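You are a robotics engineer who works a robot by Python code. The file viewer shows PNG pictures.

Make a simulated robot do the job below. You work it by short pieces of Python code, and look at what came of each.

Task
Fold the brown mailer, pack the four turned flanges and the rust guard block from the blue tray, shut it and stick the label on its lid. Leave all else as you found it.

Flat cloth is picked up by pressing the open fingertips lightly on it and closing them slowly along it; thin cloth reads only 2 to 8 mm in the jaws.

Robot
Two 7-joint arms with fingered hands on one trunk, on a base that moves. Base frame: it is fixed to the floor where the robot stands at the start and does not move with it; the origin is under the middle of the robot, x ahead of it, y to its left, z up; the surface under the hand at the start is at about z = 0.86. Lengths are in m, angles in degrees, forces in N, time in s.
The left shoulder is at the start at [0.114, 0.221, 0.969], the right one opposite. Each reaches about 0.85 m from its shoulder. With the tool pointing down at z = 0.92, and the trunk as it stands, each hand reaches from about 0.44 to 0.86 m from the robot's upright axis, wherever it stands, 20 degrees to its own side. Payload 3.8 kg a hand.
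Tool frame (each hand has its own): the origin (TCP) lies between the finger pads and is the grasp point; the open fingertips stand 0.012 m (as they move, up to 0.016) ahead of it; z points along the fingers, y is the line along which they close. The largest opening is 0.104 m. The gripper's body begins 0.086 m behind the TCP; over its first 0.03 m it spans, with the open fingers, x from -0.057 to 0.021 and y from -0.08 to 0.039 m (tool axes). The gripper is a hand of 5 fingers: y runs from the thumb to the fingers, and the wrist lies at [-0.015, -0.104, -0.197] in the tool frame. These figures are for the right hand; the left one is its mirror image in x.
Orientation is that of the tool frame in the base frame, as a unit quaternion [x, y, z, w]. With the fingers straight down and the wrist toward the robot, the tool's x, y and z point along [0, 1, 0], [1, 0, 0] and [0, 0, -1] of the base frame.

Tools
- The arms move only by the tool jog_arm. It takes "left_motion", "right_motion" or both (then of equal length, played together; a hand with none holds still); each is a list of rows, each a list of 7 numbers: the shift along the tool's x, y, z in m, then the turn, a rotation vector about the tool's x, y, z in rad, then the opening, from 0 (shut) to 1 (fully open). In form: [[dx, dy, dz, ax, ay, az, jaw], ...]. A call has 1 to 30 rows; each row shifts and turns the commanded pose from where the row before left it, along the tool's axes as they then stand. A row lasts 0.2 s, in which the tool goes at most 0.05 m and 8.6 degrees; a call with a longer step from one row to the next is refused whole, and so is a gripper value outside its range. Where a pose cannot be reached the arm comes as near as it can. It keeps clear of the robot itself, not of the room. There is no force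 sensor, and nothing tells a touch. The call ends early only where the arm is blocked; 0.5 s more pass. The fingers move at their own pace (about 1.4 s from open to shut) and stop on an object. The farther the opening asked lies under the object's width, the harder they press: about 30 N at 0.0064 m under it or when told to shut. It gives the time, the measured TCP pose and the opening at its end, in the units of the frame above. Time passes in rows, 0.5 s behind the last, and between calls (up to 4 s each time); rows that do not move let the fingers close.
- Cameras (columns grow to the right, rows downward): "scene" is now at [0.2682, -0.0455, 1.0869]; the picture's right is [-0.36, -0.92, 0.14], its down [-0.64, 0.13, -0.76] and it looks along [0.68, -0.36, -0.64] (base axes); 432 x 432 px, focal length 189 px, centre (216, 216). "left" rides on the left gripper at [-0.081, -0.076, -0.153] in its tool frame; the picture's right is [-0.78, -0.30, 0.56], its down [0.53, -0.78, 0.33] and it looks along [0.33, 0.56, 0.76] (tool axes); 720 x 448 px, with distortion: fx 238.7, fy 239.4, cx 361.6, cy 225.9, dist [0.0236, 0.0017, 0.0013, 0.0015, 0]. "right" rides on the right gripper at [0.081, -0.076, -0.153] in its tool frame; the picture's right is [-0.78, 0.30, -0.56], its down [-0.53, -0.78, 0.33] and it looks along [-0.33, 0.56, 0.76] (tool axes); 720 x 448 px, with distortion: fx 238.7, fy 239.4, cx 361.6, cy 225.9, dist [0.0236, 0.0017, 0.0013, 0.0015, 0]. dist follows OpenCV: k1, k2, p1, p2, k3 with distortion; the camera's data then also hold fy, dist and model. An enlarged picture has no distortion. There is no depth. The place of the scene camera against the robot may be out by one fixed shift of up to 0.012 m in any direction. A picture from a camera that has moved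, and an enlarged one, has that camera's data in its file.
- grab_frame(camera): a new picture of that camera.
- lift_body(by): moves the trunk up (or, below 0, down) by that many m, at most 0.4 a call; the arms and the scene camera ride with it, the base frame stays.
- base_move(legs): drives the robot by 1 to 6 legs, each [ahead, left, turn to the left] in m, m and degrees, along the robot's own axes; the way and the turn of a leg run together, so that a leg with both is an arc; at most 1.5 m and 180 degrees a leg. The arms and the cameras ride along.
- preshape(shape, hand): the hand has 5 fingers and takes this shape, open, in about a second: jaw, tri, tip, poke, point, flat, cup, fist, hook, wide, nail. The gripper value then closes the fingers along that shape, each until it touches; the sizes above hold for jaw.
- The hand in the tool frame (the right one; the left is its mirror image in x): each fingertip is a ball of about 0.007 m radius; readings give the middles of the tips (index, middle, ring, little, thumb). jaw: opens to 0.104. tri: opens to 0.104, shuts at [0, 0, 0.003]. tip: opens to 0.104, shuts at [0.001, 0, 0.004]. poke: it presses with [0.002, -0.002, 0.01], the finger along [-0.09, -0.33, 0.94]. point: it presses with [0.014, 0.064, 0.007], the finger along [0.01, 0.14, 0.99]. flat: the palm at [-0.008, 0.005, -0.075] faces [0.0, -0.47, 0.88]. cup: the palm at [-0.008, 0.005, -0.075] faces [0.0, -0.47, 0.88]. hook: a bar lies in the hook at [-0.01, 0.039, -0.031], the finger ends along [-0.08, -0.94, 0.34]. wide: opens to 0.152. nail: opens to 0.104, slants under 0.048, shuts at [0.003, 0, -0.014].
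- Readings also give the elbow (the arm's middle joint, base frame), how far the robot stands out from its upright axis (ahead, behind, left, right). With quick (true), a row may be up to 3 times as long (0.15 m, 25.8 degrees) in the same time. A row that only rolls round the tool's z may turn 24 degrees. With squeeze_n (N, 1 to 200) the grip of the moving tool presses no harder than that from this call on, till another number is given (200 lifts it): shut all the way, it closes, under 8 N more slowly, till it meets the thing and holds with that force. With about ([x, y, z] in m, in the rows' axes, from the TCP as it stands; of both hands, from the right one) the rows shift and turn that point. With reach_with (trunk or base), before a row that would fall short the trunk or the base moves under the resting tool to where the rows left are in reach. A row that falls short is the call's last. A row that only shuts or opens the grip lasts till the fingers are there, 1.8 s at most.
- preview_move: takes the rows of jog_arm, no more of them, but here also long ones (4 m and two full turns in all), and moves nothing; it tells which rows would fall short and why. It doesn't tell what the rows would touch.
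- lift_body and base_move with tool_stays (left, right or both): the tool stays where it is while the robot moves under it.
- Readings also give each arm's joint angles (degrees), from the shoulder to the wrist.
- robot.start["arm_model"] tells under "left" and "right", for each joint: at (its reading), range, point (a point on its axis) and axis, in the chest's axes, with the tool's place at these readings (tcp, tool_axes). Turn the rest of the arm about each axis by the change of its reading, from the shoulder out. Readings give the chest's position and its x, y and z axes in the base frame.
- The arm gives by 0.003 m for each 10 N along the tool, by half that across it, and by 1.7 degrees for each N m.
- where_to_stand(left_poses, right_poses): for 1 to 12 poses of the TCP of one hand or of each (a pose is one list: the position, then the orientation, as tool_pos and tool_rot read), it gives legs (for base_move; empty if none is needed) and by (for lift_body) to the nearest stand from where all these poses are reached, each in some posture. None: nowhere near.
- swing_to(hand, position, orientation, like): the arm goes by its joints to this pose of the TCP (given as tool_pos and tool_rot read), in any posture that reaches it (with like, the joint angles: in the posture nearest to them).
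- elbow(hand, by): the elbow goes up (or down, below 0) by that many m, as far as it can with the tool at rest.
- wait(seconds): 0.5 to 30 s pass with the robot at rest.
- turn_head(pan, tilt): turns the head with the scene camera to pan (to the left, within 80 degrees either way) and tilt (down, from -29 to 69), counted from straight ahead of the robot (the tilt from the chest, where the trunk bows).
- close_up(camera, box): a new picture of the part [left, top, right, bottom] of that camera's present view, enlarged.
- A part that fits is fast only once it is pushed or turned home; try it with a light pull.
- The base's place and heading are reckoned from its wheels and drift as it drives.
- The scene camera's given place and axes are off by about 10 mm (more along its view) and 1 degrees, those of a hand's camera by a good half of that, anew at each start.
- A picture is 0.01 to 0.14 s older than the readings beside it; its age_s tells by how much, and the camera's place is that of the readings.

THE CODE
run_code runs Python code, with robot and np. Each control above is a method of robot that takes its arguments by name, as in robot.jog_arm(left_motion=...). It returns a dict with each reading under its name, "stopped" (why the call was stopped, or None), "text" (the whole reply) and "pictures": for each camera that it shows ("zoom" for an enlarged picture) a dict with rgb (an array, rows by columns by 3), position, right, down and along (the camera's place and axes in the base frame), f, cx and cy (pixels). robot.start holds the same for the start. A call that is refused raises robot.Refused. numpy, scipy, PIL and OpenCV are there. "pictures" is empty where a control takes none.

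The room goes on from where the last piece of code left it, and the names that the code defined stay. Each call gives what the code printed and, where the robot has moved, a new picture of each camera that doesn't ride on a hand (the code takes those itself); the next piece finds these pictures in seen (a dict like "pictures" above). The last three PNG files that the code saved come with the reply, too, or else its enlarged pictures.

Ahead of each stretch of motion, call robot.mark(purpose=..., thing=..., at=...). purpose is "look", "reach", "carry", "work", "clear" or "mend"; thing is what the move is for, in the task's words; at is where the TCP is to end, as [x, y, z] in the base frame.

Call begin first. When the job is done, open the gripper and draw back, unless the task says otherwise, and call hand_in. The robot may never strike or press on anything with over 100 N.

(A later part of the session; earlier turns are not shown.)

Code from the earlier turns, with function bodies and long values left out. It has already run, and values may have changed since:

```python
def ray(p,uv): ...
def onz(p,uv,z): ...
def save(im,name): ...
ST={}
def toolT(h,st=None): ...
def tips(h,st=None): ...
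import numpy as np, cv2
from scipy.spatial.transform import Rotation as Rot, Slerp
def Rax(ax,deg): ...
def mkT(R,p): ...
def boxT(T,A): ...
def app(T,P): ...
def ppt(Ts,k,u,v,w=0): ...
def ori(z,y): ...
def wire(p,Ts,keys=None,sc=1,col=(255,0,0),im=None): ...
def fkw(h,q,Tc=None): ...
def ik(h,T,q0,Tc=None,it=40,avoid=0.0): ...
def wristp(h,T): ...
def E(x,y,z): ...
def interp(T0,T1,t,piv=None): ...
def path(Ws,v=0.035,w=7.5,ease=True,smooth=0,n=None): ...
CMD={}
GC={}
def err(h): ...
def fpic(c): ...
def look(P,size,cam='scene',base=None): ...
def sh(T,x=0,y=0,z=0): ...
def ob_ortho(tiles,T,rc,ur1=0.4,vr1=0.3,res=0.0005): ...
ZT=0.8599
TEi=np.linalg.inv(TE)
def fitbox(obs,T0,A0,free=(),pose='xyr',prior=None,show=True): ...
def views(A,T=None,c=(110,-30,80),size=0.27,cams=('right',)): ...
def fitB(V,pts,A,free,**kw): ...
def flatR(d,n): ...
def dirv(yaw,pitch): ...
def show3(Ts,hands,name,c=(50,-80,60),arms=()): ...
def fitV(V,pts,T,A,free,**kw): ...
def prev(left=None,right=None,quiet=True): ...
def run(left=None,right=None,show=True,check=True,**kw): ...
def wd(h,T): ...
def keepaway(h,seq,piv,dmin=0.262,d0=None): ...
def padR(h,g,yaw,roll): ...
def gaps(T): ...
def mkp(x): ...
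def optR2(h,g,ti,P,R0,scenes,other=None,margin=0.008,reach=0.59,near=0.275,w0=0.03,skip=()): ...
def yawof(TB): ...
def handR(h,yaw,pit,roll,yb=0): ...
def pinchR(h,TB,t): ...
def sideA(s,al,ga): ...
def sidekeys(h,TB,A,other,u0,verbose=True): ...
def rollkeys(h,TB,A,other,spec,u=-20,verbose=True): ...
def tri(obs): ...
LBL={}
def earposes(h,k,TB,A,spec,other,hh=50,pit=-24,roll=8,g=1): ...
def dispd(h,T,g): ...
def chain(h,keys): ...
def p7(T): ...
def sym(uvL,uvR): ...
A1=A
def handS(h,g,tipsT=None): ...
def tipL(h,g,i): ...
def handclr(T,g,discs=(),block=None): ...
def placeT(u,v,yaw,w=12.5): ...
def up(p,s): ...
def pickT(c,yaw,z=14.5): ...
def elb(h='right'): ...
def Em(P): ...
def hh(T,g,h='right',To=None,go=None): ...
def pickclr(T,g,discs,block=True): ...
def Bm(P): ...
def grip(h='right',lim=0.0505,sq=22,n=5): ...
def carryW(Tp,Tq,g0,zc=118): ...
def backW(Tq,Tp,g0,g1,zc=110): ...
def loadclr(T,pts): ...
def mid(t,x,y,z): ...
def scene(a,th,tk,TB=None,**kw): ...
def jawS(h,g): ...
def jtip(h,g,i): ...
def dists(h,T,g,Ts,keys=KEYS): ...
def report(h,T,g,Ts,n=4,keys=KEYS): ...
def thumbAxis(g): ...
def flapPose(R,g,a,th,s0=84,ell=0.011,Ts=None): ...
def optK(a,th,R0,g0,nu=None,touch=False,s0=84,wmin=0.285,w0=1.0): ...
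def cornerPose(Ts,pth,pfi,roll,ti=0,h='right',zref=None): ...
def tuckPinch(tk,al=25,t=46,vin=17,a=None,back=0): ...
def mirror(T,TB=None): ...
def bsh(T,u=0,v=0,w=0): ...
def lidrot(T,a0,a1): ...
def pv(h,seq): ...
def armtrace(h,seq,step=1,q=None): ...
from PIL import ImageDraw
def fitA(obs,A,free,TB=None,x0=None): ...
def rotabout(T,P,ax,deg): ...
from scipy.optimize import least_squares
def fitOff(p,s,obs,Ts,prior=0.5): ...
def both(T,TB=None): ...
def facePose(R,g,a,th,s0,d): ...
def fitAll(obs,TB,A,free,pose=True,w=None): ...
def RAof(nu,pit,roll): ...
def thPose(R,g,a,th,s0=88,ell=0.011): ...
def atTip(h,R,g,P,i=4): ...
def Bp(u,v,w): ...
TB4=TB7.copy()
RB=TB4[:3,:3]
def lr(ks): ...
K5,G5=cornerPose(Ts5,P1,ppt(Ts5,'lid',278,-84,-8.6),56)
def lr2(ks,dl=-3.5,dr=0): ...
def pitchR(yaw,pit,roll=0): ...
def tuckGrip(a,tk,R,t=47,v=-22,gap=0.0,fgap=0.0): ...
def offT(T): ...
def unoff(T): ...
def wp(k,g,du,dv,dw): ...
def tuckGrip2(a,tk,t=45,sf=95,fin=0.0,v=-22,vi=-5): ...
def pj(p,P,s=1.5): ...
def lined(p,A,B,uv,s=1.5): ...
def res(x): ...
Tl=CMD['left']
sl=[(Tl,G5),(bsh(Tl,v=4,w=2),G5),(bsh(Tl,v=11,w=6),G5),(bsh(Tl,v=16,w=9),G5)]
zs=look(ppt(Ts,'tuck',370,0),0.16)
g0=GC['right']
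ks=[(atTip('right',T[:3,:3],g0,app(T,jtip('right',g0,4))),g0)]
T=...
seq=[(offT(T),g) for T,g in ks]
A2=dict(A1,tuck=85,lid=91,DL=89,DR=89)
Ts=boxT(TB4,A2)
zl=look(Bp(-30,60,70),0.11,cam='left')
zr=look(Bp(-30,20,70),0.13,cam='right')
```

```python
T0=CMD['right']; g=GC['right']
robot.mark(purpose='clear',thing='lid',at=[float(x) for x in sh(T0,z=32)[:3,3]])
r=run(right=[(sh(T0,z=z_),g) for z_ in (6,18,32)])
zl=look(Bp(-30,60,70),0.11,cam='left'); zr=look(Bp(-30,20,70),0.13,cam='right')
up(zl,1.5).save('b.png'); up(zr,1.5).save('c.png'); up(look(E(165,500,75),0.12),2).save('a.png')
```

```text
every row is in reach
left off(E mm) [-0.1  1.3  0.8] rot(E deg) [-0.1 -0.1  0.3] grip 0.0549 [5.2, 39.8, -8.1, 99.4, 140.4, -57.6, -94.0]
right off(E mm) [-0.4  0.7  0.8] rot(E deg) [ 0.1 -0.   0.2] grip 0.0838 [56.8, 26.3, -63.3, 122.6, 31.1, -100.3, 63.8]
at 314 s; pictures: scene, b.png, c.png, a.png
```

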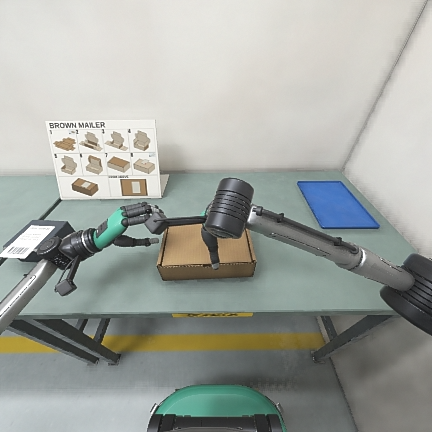

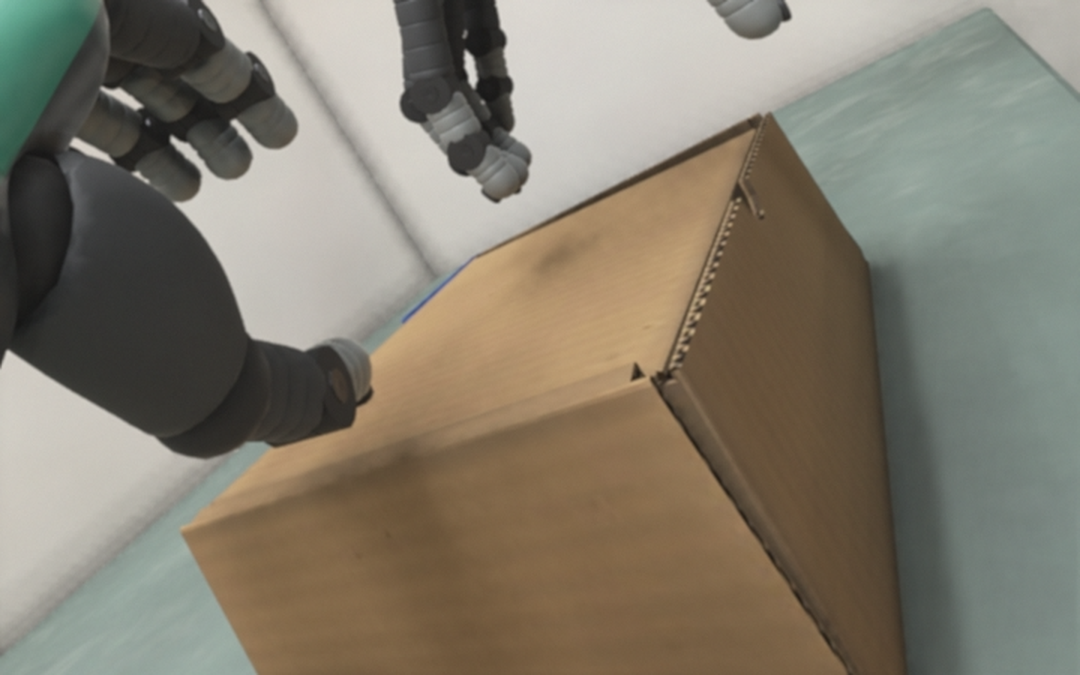

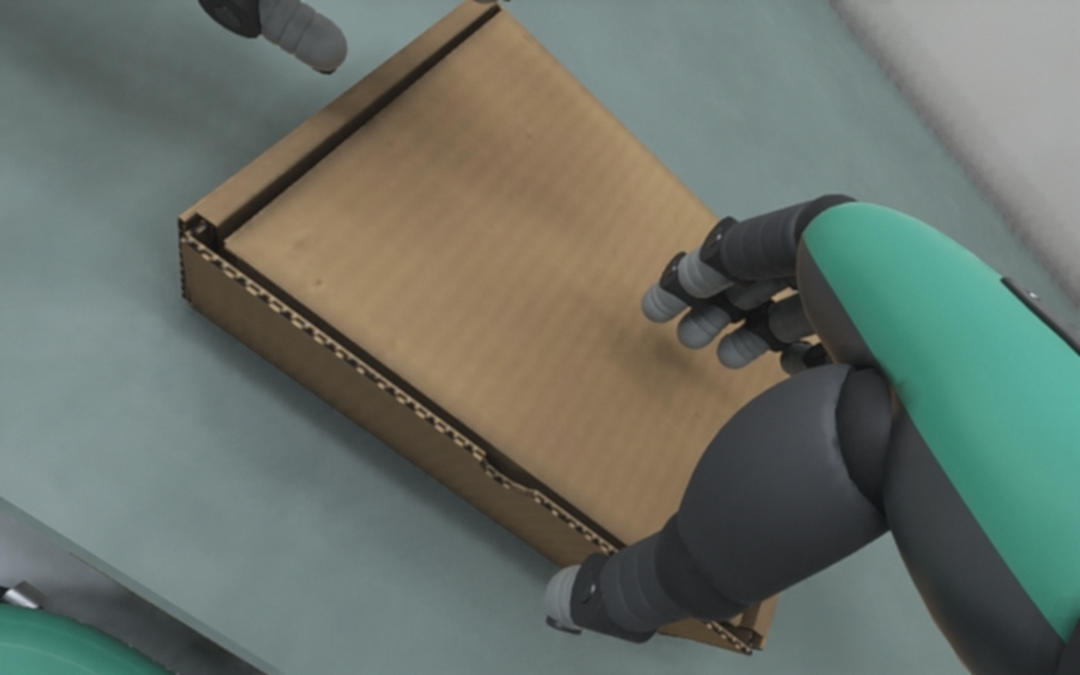

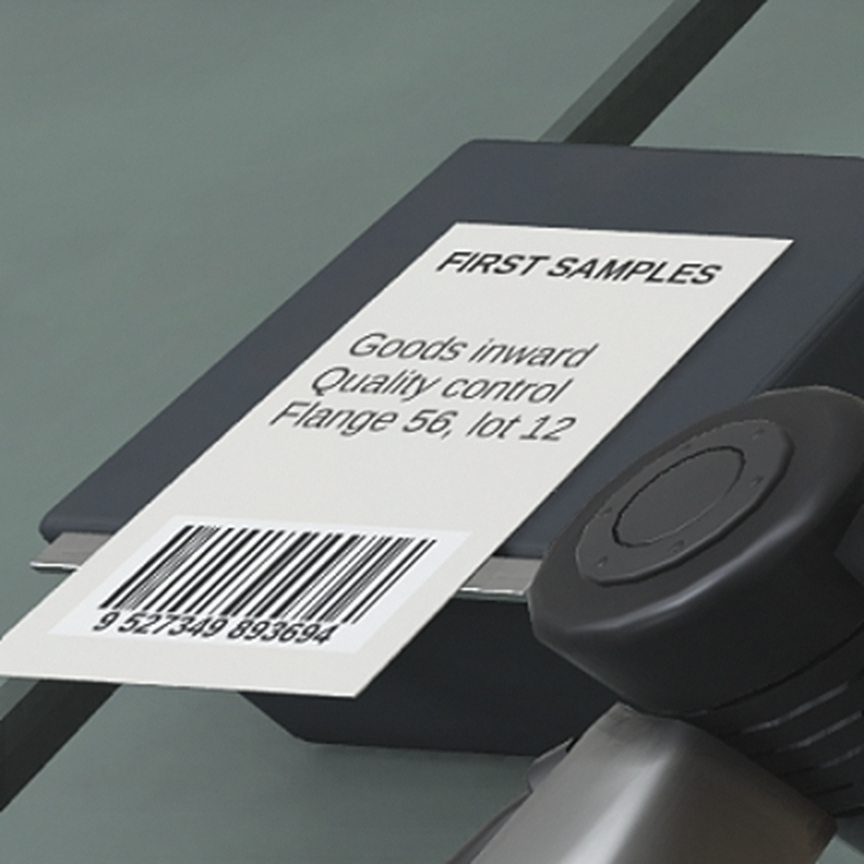

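```python
z=look(E(165,500,75),0.12)
for nm,uv,zz_ in (('nearR',(356,696),75.5),('farR',(794,240),75.5),('farL',(457,223),75.5),('lipL',(32,566),74),('lipR',(525,593),74),('lipbackR',(535,560),74),('footL',(300,742),0)):
    print(nm,Em(onz(z,np.array(uv)/2,ZT+zz_/1000)))
print(LBL)
r=robot.close_up(camera='scene',box=[110,168,156,205]); up(r['pictures']['zoom'],2).save('a.png')
r=robot.close_up(camera='scene',box=[45,115,165,205]); up(r['pictures']['zoom'],2).save('b.png')
```

```text
nearR [105.8 471.7  75.5]
farR [219.1 462.8  75.5]
farL [225.4 538.6  75.5]
lipL [137.  557.4  74. ]
lipR [129.4 458.4  74. ]
lipbackR [137.1 461.8  74. ]
footL [147.2 567.6   0. ]
{'nearL': array([0.6695, 0.3963, 0.9371]), 'nearR': array([0.644 , 0.3263, 0.9358]), 'farR': array([0.7521, 0.288 , 0.9355]), 'farL': array([0.7792, 0.3599, 0.9353]), 'standNR': array([0.6678, 0.2962, 0.9342]), 'standFR': array([0.7693, 0.2597, 0.9335]), 'standFL': array([0.8084, 0.3686, 0.934 ])}
at 314 s; pictures: a.png, b.png
```

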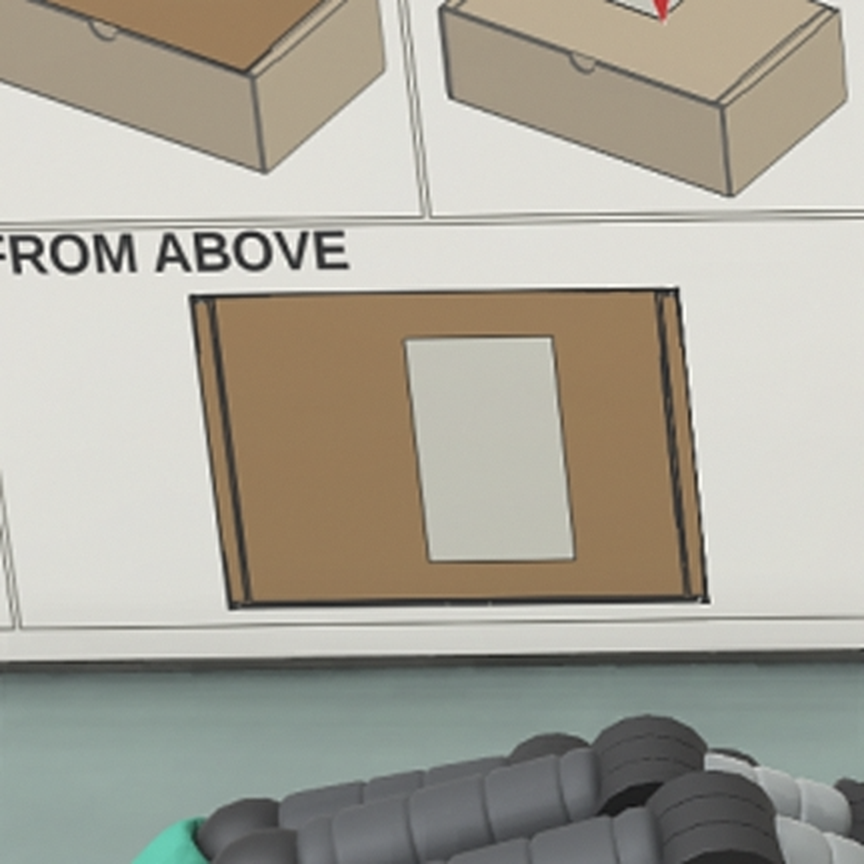

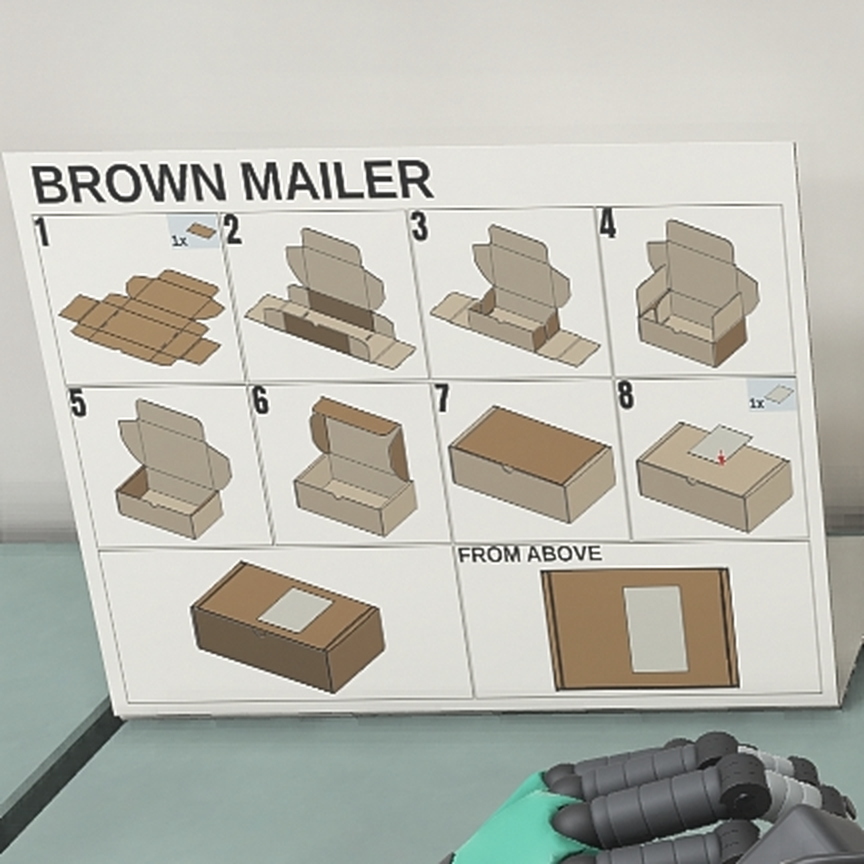

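```python
import cv2
Hm=cv2.getPerspectiveTransform(np.float32([(190,295),(679,288),(709,602),(229,609)]),np.float32([(82.3,124.6),(82.3,-124.6),(-82.3,-124.6),(-82.3,124.6)]))
LP=cv2.perspectiveTransform(np.float32([[(404,339),(552,335),(576,559),(429,562)]]),Hm)[0]; print(LP,LP.mean(0))
LY=-4.5; ld=dirv(LY,0); LN=E(108.8,509.4,75.5)   # middle of the near edge
def labelR(p,yaw): 
    z=dirv(yaw,-p); return ori(z,[0,0,1])
def segd(P):  # distance to the table slab and dispenser
    L=app(TEi,P); return np.hypot(np.maximum(-L[:,0],0),np.maximum(L[:,2],0))
def lclr(T,g,q):
    S,N=jawS('left',g); P=app(T,S[:,:3]); d=segd(P)-S[:,3]; q,e=ik('left',T,q); J=fkw('left',q)[1]
    F=np.array([J[3]+(wristp('left',T)-J[3])*t for t in np.linspace(0,1,12)]); fd=(segd(F)-0.045).min()
    return q,'%s:%d fore %d disp %d box %s elbow %s wrist %s q%s'%(N[d.argmin()],d.min()*1000,fd*1000,dispd('left',T,g),report('left',T,g,scene(91,89,85),1)[:13],Em(J[3]).astype(int),Em(wristp('left',T)).astype(int),np.round(q).astype(int))
PG=13
TG=mkT(labelR(PG,LY),LN+ld*0.009); TPRE=mkT(TG[:3,:3],TG[:3,3]-ld*0.045)
Tl=CMD['left']; print(Em(Tl[:3,3]),np.degrees(Rot.from_matrix(Tl[:3,:3].T@TG[:3,:3]).magnitude()))
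W=[(Tl,G5),(mkT(interp(Tl,TG,0.1)[:3,:3],E(150,190,160)),0.5),(mkT(interp(Tl,TG,0.55)[:3,:3],E(70,370,150)),0.45),(mkT(interp(Tl,TG,0.95)[:3,:3],E(45,490,100)),0.4),(TPRE,0.35)]
sl=path(W,v=0.04,smooth=2); q=np.array(ST['left_joint angles'],float)
for T,g in sl+[(TG,0.3),(TG,0)]:
    q,s=lclr(T,g,q); print(s)
pv('left',sl+[(TG,0.3)])
```

```text
[[ 58.0546  18.2497]
 [ 59.0235 -57.4849]
 [-58.4015 -57.9351]
 [-58.8586  18.2333]] [ -0.0455 -19.7342]
[143.5 119.4 136. ] 66.67552233508749
wrist:90 fore 90 disp 64 box oL/thT:34 tab elbow [-249  392  137] wrist [ 77 350 135] q[  4  41  -6  99 142 -58 -94]
wrist:95 fore 95 disp 50 box oL/thT:65 tab elbow [-267  400  143] wrist [ 61 380 140] q[ -1  42   0 100 144 -58 -95]
wrist:94 fore 94 disp 52 box oL/thT:97 tab elbow [-294  404  146] wrist [ 35 407 139] q[ -8  42   8 102 147 -57 -97]
wrist:92 fore 92 disp 67 box oL/thT:130 ta elbow [-320  402  148] wrist [  7 433 137] q[-14  41  15 104 149 -57 -99]
wrist:90 fore 90 disp 84 box oL/thT:162 ta elbow [-346  395  148] wrist [-22 456 133] q[ -20   39   22  105  150  -58 -101]
wrist:91 fore 91 disp 91 box oL/thT:195 ta elbow [-369  383  146] wrist [-53 475 125] q[ -25   35   28  105  152  -58 -103]
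wrist:96 fore 96 disp 87 box oL/idxT:224 t elbow [-387  370  143] wrist [-82 493 115] q[ -28   31   33  104  153  -59 -105]
thT:103 fore 104 disp 66 box oL/idxT:254 t elbow [-399  355  139] wrist [-108  507  103] q[ -30   28   37  103  154  -59 -107]
th2:92 fore 111 disp 48 box oL/idxT:284 t elbow [-404  340  132] wrist [-130  517   87] q[ -30   24   40  101  155  -59 -110]
th2:79 fore 113 disp 41 box oL/idxT:312 t elbow [-400  330  124] wrist [-142  526   69] q[ -28   22   41   97  155  -58 -113]
th1:65 fore 115 disp 44 box oL/idxT:341 t elbow [-394  319  116] wrist [-152  533   50] q[ -26   19   43   93  156  -58 -116]
th1:48 fore 110 disp 38 box oL/cam:351 ta elbow [-379  314  107] wrist [-152  539   30] q[ -22   18   43   88  157  -57 -119]
th1:37 fore 96 disp 21 box oL/cam:348 ta elbow [-363  317  102] wrist [-140  544   18] q[ -19   19   43   83  156  -58 -121]
wrist:28 fore 52 disp -8 box oL/cam:324 ta elbow [-332  325   98] wrist [-95 540  18] q[ -12   21   39   80  155  -55 -122]
wrist:28 fore 52 disp -8 box oL/cam:324 ta elbow [-332  325   98] wrist [-95 540  18] q[ -12   21   39   80  155  -55 -122]
left ok
at 314 s; pictures: scene
```

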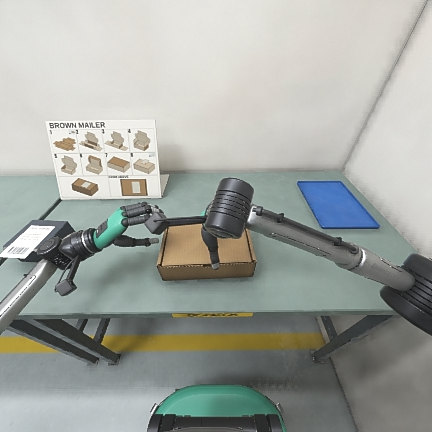

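```python
TW=mkT(pitchR(88,0),Bp(42,-75,140)); Tr=CMD['right']
sr=path([(Tr,GC['right']),(mkT(interp(Tr,TW,0.3)[:3,:3],Bp(-20,-45,135)),0.65),(TW,0.42)],n=len(sl)+1,smooth=1); sl=path(W,v=0.04,smooth=2,n=len(sr))
print(len(sl),min(hh(T,g,'right',U,k)[0] for (T,g),(U,k) in zip(sr,sl)),min(wd('right',T) for T,g in sr))
robot.mark(purpose='reach',thing='label',at=[float(x) for x in TG[:3,3]])
r=run(left=sl,right=sr); print(elb('left'),elb('right'))
pl=fpic('left'); up(pl,1.5).save('b.png'); zs=look(E(140,505,75),0.13); up(zs,2).save('a.png'); pr=fpic('right'); up(pr,1.5).save('c.png')
```

```text
14 104 0.3524500988033042
every row is in reach
left off(E mm) [ 0.6 -0.6  0.1] rot(E deg) [ 0.1 -0.2 -0.3] grip 0.0354 [-11.4, 12.5, 50.3, 83.0, 141.8, -62.4, -112.8]
right off(E mm) [-1.  -0.4  1.7] rot(E deg) [ 0.1  0.  -0.1] grip 0.0428 [66.5, 28.5, -52.2, 81.3, 89.3, -82.9, -47.9]
[-339.  290.   88.] [ -38. -362.  253.]
at 318 s; pictures: scene, b.png, a.png, c.png
```

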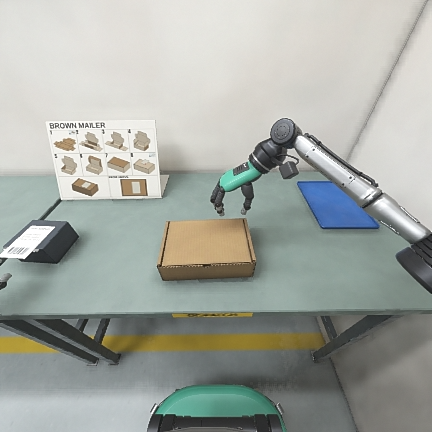

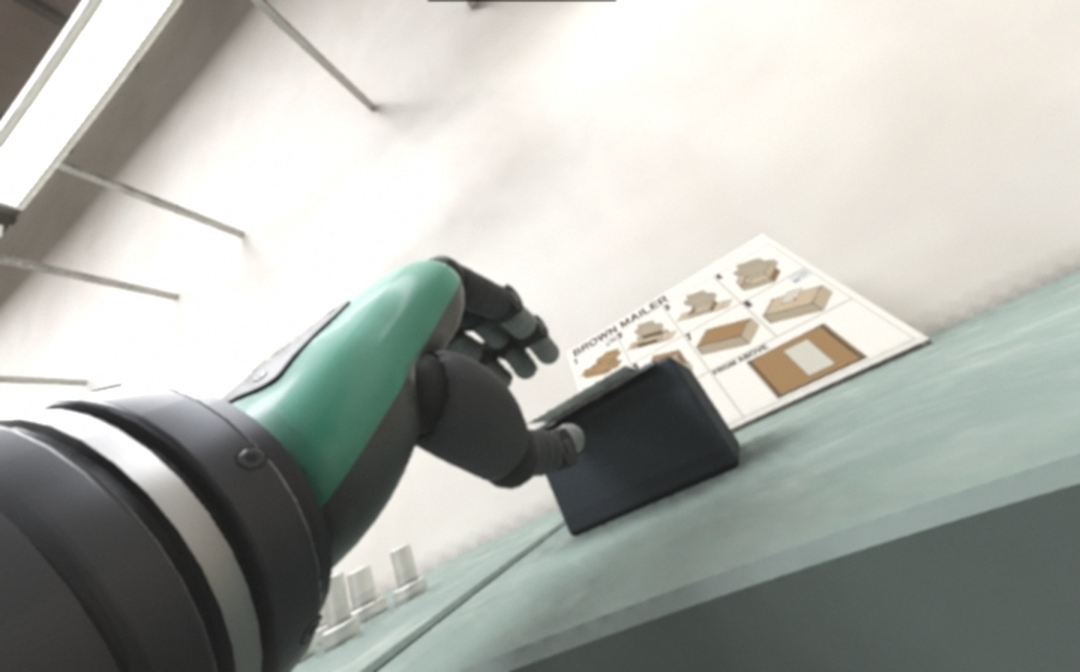

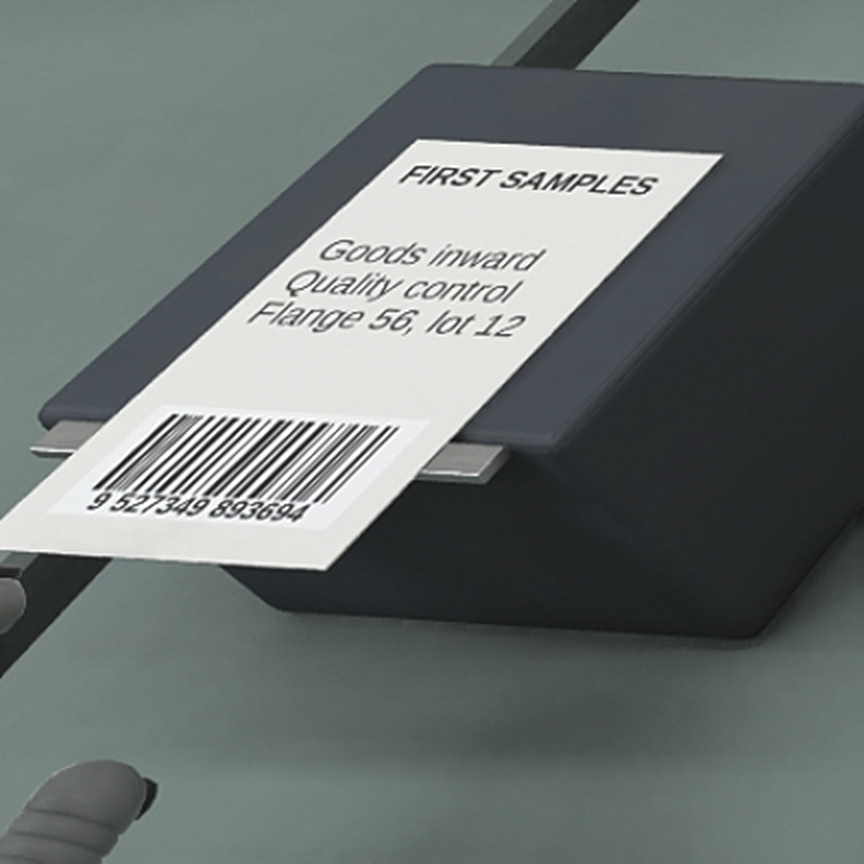

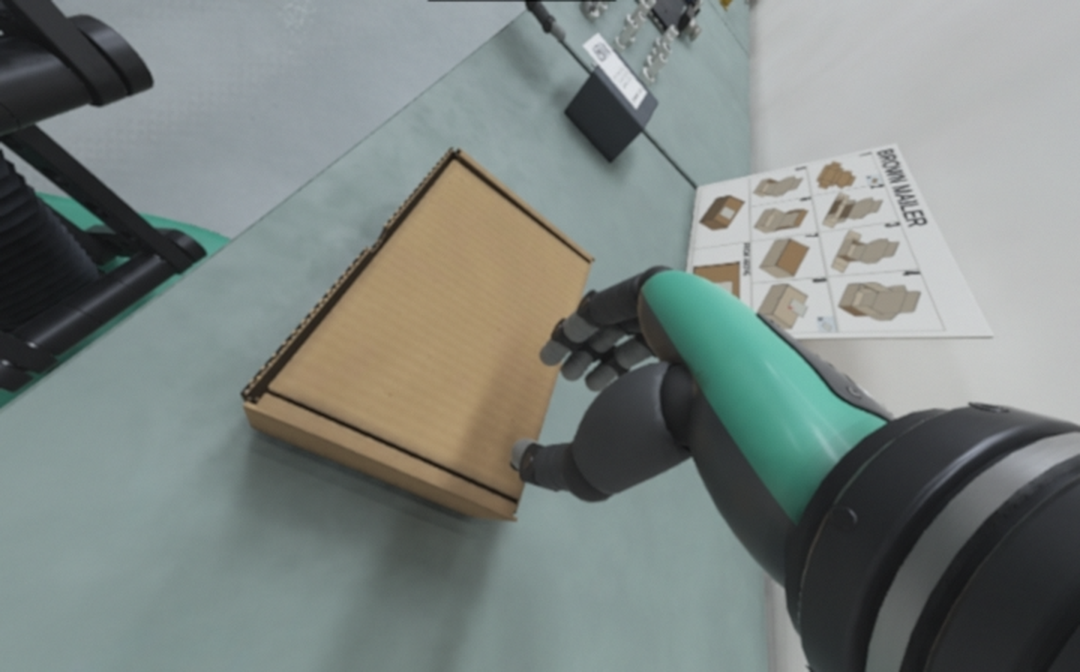

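```python
zl=look(E(115,505,72),0.07,cam='left'); im=up(zl,1.5); dr=ImageDraw.Draw(im)
for P in (E(105.8,471.7,75.5),E(111.8,547,75.5),E(129.4,458.4,74),E(137,557.4,74),*tips('left')):
    uv=pj(zl,P); dr.ellipse([uv[0]-4,uv[1]-4,uv[0]+4,uv[1]+4],outline=(255,0,0))
im.save('b.png')
im=up(zs,2); dr=ImageDraw.Draw(im)
for P in tips('left'):
    uv=pj(zs,P,2); dr.ellipse([uv[0]-4,uv[1]-4,uv[0]+4,uv[1]+4],outline=(255,0,0))
im.save('a.png'); print([Em(P) for P in tips('left')])
```

```text
[array([ 82.7, 504.6,  99.1]), array([ 83.4, 521.3,  98.6]), array([ 81.4, 538.2, 100.7]), array([ 71.6, 555.1, 105.3]), array([ 71.2, 512.1,  49.9])]
at 318 s; pictures: b.png, a.png
```

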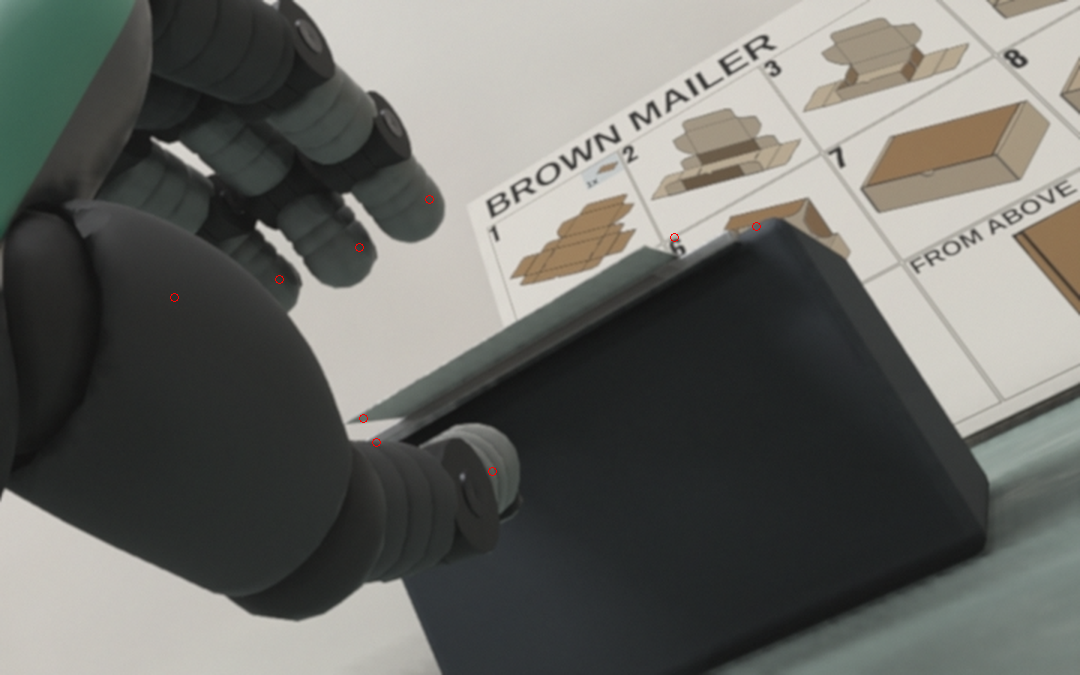

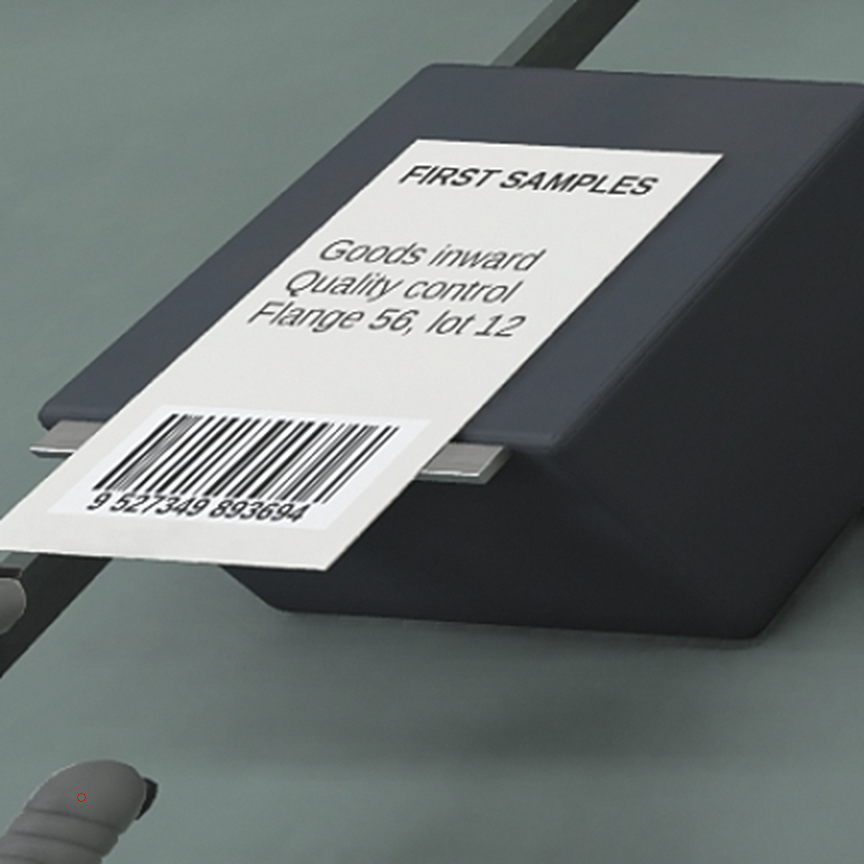

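```python
def tri2(obs):
    A_=np.zeros((3,3)); b=np.zeros(3); rs=[]
    for p,uv in obs:
        d=np.array(ray(p,np.array(uv))); d=d.ravel()[-3:]; d/=np.linalg.norm(d); o=np.array(p['position']); M=np.eye(3)-np.outer(d,d); A_+=M; b+=M@o; rs.append((M,o))
    P=np.linalg.solve(A_,b); return Em(P),[round(np.linalg.norm(M@(P-o))*1000,1) for M,o in rs]
print('nearR',tri2([(zs,(328/2,570/2)),(zl,(645/1.5,246/1.5))]))
print('lipR',tri2([(zs,(486/2,481/2)),(zl,(735/1.5,234/1.5))]))
print('footR',tri2([(zs,(760/2,637/2)),(zl,(985/1.5,548/1.5))]))
print('nearL on x=112',Em(onz(zl,np.array((347,424))/1.5,ZT+0.0755)),Em(onz(zl,np.array((645,246))/1.5,ZT+0.0755)))
zr=look(E(150,505,75),0.12,cam='right'); up(zr,1.5).save('c.png')
```

```text
nearR (array([106.5, 475.5,  75.1]), [np.float64(2.5), np.float64(2.5)])
lipR (array([129.7, 461.1,  73. ]), [np.float64(2.5), np.float64(2.5)])
footR (array([139.5, 452.2,   1.1]), [np.float64(2.7), np.float64(2.7)])
nearL on x=112 [108.5 549.4  75.5] [ 99.5 476.5  75.5]
at 318 s; pictures: c.png
```

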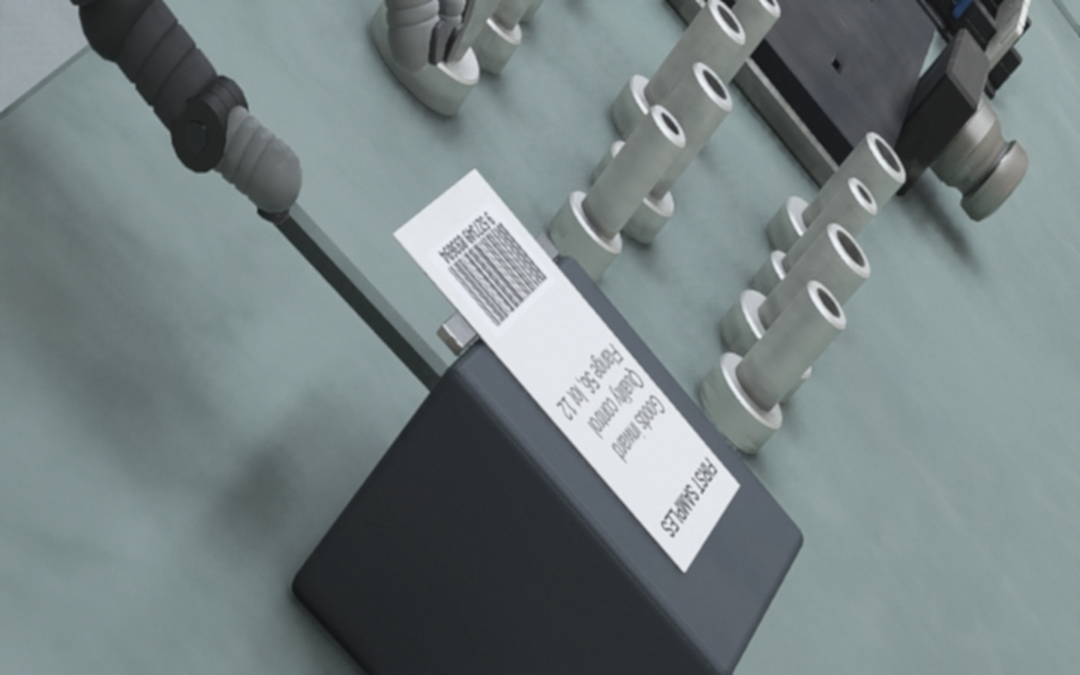

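```python
LN=E(108.8,511.5,75.0); TG=mkT(labelR(PG,LY),LN+ld*0.009)
seq=[(mkT(TG[:3,:3],TG[:3,3]-ld*b/1000),g) for b,g in ((34,0.3),(18,0.25),(6,0.2),(0,0.2))]
r=run(left=seq,show=False); grip('left',lim=0.002,sq=15,n=2); run(left=[(CMD['left'],0.0)],check=False,show=False); print(err('left'),ST['left_fingertips'])
zl=look(E(115,505,72),0.07,cam='left'); up(zl,1.5).save('b.png'); zs=look(E(140,505,75),0.13); up(zs,2).save('a.png'); zr=look(E(130,505,75),0.12,cam='right'); up(zr,1.5).save('c.png')
```

```text
every row is in reach
0.0002 320.1 | 
left off(E mm) [-0.5  1.4  1. ] rot(E deg) [ 0.3 -0.1 -0. ] [[-0.0059, 0.0051, 0.0048], [0.0104, 0.0062, 0.003], [0.028, 0.0037, 0.0009], [0.0431, 0.0031, -0.0122], [-0.0001, -0.0059, 0.0027]]
at 320 s; pictures: scene, b.png, a.png, c.png
```

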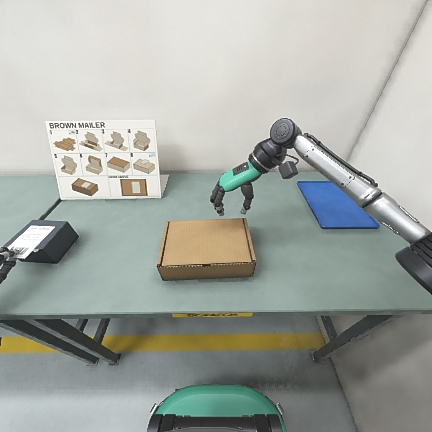

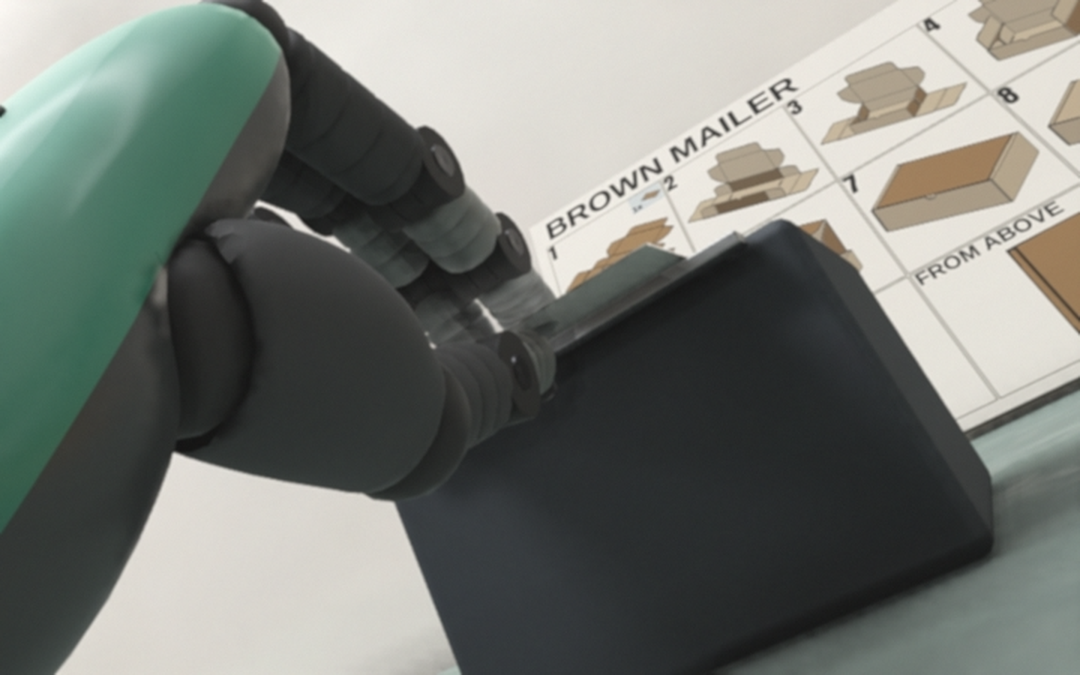

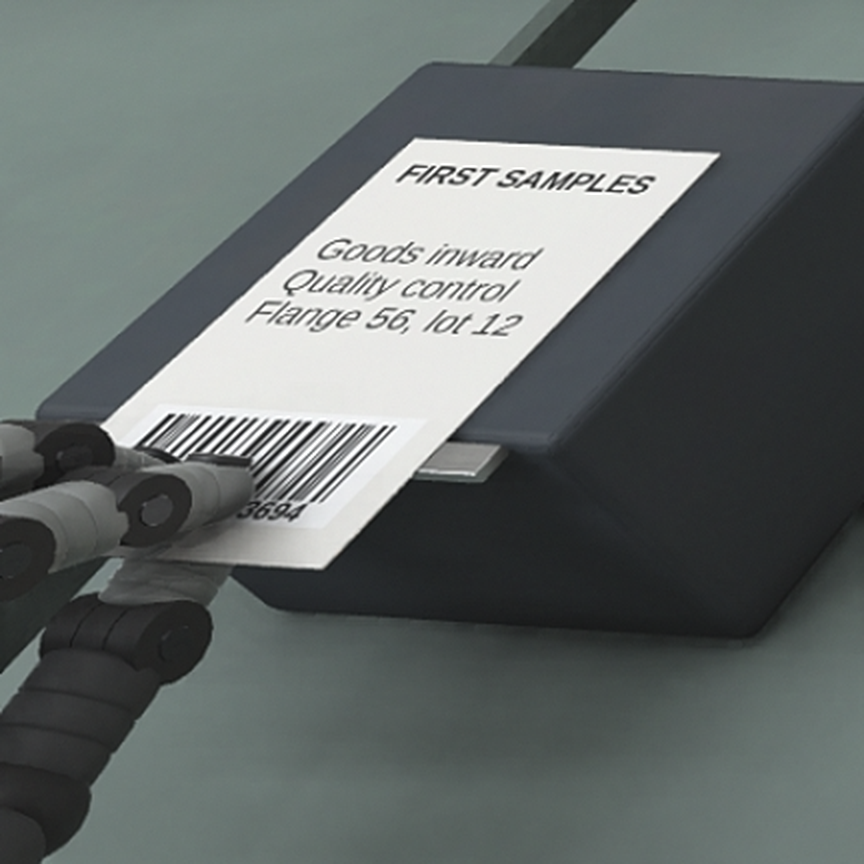

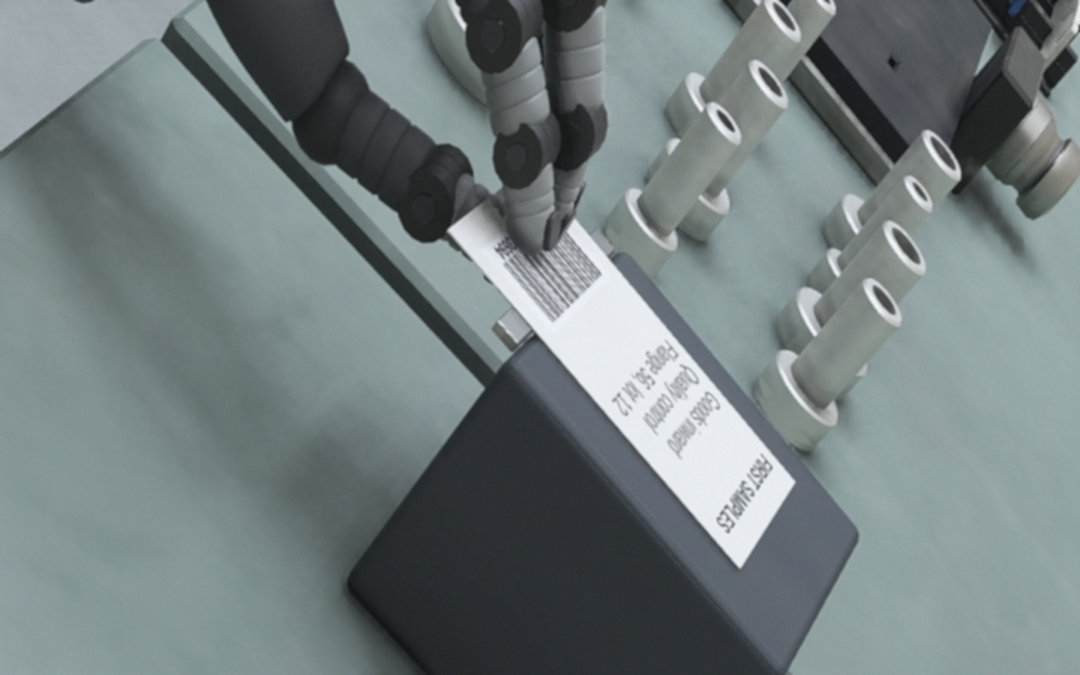

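```python
def lab(b,z_): return mkT(TG[:3,:3],TG[:3,3]-ld*b/1000+np.array([0,0,z_/1000]))
seq=[(lab(b,z_),0.0) for b,z_ in ((2,1.5),(6,4),(12,9),(19,17),(26,29),(31,43),(33,52))]
robot.mark(purpose='carry',thing='label',at=[float(x) for x in Bp(-49,-20,107)])
r=run(left=seq); print(ST['left_fingertips'])
c=toolT('left')[:3,3]+ld*0.045-[0,0,0.015]
zl=look(c,0.1,cam='left'); up(zl,1.5).save('b.png'); zs=look(c,0.15); up(zs,2).save('a.png'); zr=look(c,0.13,cam='right'); up(zr,1.5).save('c.png')
```

```text
every row is in reach
left off(E mm) [-0.8  0.1  1.1] rot(E deg) [ 0.1  0.1 -0.1] grip 0.0001 [-13.4, 14.1, 50.3, 92.4, 140.9, -54.8, -106.3]
right off(E mm) [-0.1  0.1 -0.2] rot(E deg) [ 0.1 -0.1 -0.1] grip 0.0428 [66.6, 28.4, -52.2, 81.2, 89.3, -82.9, -47.9]
[[-0.0056, 0.0059, 0.0034], [0.0108, 0.0053, 0.0029], [0.0285, 0.0023, 0.0001], [0.0431, 0.0031, -0.0122], [0.0, -0.0055, 0.0026]]
at 322 s; pictures: scene, b.png, a.png, c.png
```

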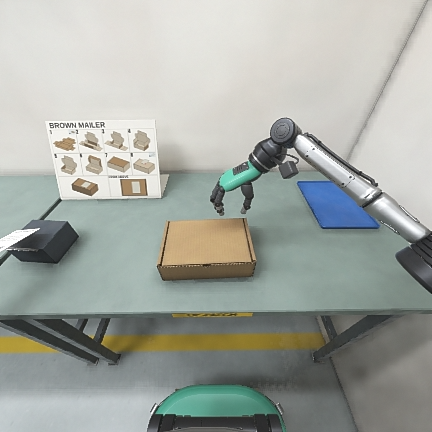

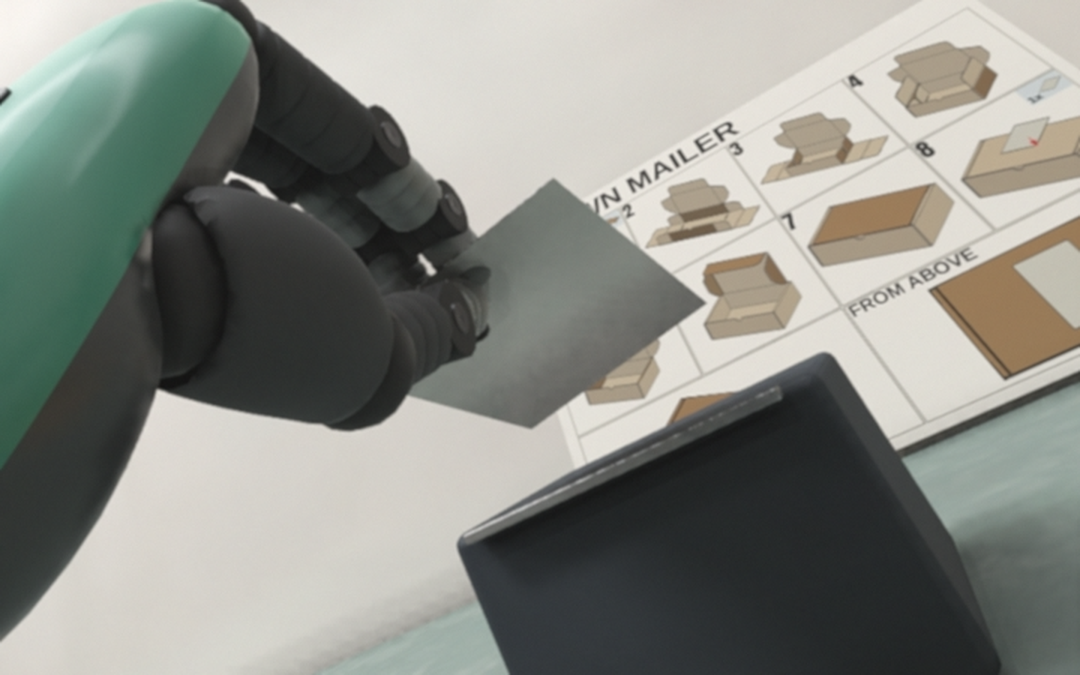

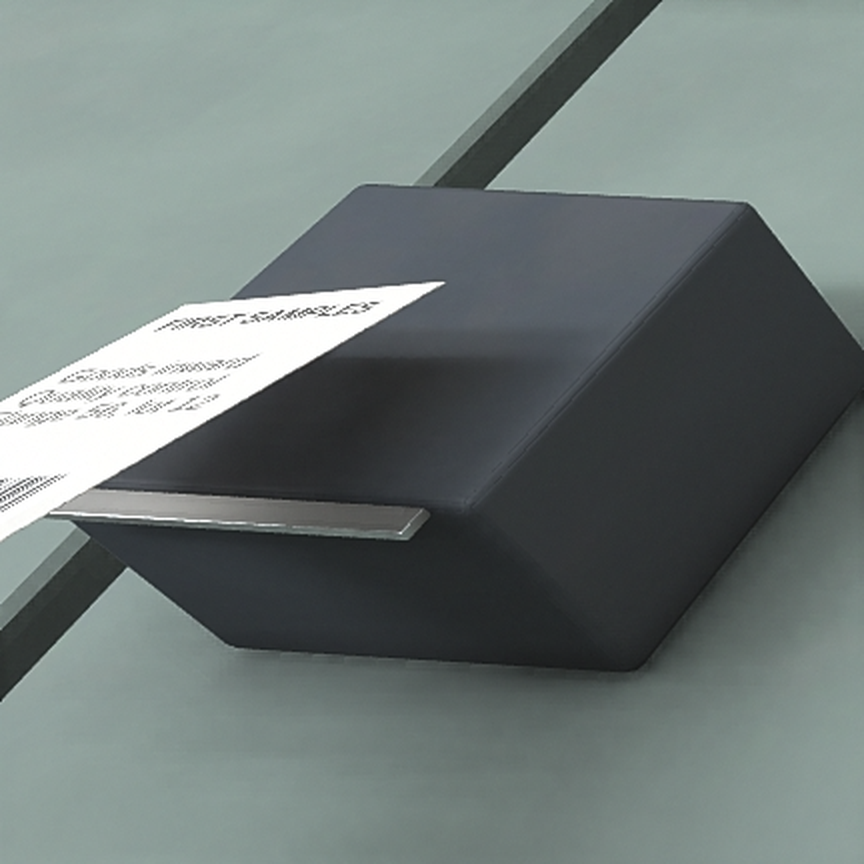

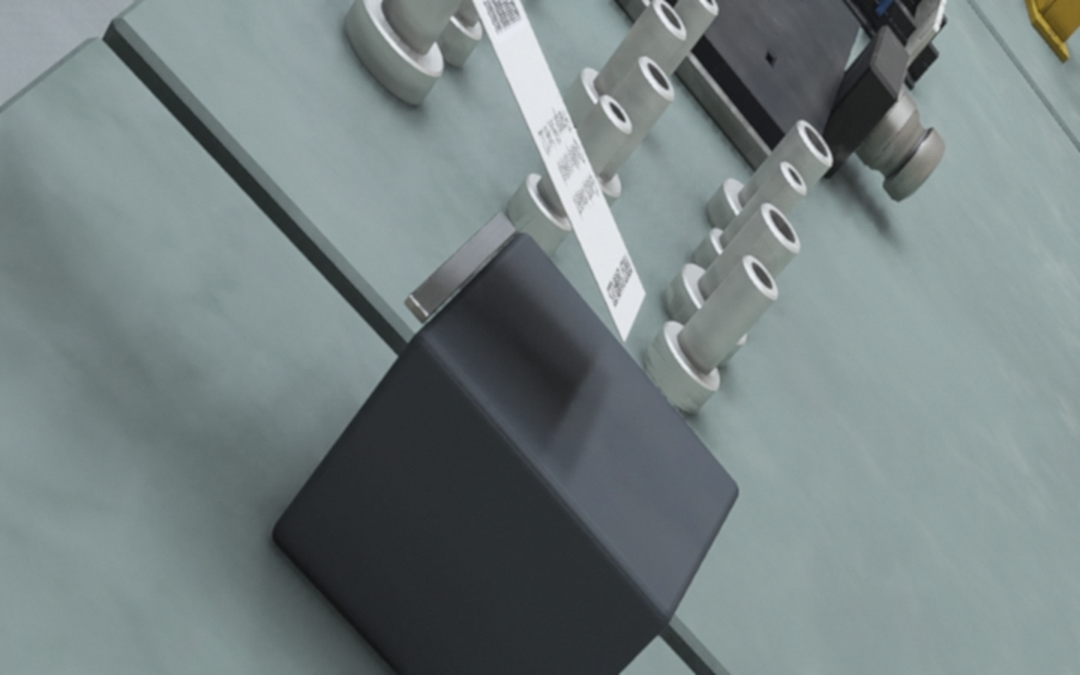

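```python
LC={'nR':(-58,-38),'nL':(-58,38),'fR':(58,-38),'fL':(58,38)}
def lpt(TL,k): return app(TL,np.array([*LC[k],0])/1000)
def fitLabel(obs,TL0,pin=None):
    def mk(x): return mkT(Rot.from_rotvec(x[3:]/100).as_matrix()@TL0[:3,:3],TL0[:3,3]+x[:3]/1000)
    def res(x):
        TL=mk(x); o=[pj(p,lpt(TL,k),s)-np.array(uv) for p,s,uv,k in obs]
        if pin is not None: o.append([app(np.linalg.inv(TL),pin)[2]*1000*6])
        return np.concatenate(o+[0.05*x])
    r=least_squares(res,np.zeros(6)); print(np.round(r.fun[:-6])); return mk(r.x)
Th=toolT('left'); Rl=Th[:3,:3]@np.array([[0,1,0],[0,0,1],[1,0,0]])   # label x=tool z, y=tool x, z=tool y
TL0=mkT(Rl,app(Th,np.array([0,0,0.049])))
pin=(tips('left')[4]+(tips('left')[0]*2+tips('left')[1])/3)/2
TL=fitLabel([(zl,1.5,(553,178),'nR'),(zl,1.5,(706,302),'fR'),(zl,1.5,(530,429),'fL'),(zs,2,(445,282),'fR'),(zs,2,(184,303),'fL'),(zr,1.5,(625,341),'fR'),(zr,1.5,(646,294),'fL')],TL0,pin)
HL=np.linalg.inv(Th)@TL; print(np.round(HL[:3,3]*1000,1),np.round(np.degrees(Rot.from_matrix(np.array([[0,1,0],[0,0,1],[1,0,0]]).T@HL[:3,:3]).as_rotvec()),1))
print({k:Em(lpt(TL,k)) for k in LC})
def labelOnLid(p,lift=0,du=0,dv=0):
    """label pose: far edge on the lid, near end raised by p degrees"""
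    Tl_=scene(91.8,89,85)['lid']; far=ppt(Tl_ and None or scene(91.8,89,85),'lid',155+81.3-58-du,-20+dv,-1.6) if False else ppt(scene(91.8,89,85),'lid',155+81.3-58-du,-20+dv,-1.6)
    R=RB@Rax([0,1,0],p); return mkT(R,far-R@np.array([0.058,0,0])+np.array([0,0,lift/1000]))
q=np.array(ST['left_joint angles'],float)
for p in (14,17,20):
    T=labelOnLid(p)@np.linalg.inv(HL); print(p,Bm(T[:3,3]),report('left',T,0,scene(91.8,89,85),3),'| open',report('left',T,0.12,scene(91.8,89,85),2)); q2,s=lclr(T,0,q); print(s)
```

```text
[  1.  -2.  10.  -1.   8.  -1. -11.   2.  -6.   1.   3.   6.   6.   7.   1.]
[-0.8 -1.8 46.4] [-8.   2.3 -0.4]
{'nR': array([ 71.1, 476.5, 136.4]), 'nL': array([ 75. , 551.7, 126.1]), 'fR': array([182.5, 466.5, 105.6]), 'fL': array([186.4, 541.7,  95.3])}
14 [-42.6 -19.6  99.3] F/th1:-5 lid/th1:-2 tuck/th1:-2 tab -3 wd 0.422 | open F/th1:-7 lid/th1:-4 tab -3 wd 0.422
wrist:46 fore 57 disp 414 box F/th1:-5 tab  elbow [-426   84  135] wrist [-93   0  41] q[ -35  -23  -13  108  138  -41 -172]
17 [-41.1 -19.6 104.5] F/th1:2 lid/th1:4 tuck/th1:4 tab 13 wd 0.409 | open F/th1:-0 lid/th1:3 tab 13 wd 0.409
wrist:58 fore 66 disp 415 box F/th1:2 tab 1 elbow [-433   83  140] wrist [-94   0  58] q[ -37  -23  -16  111  136  -36 -172]
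20 [-39.4 -19.6 109.7] F/th1:9 lid/th1:11 tuck/th1:11 tab 30 wd 0.397 | open F/th1:7 lid/th1:9 tab 30 wd 0.397
cam:70 fore 76 disp 415 box F/th1:9 tab 3 elbow [-438   82  144] wrist [-95   0  75] q[ -38  -23  -18  114  134  -31 -172]
at 322 s; pictures: none, as the robot has not moved
```

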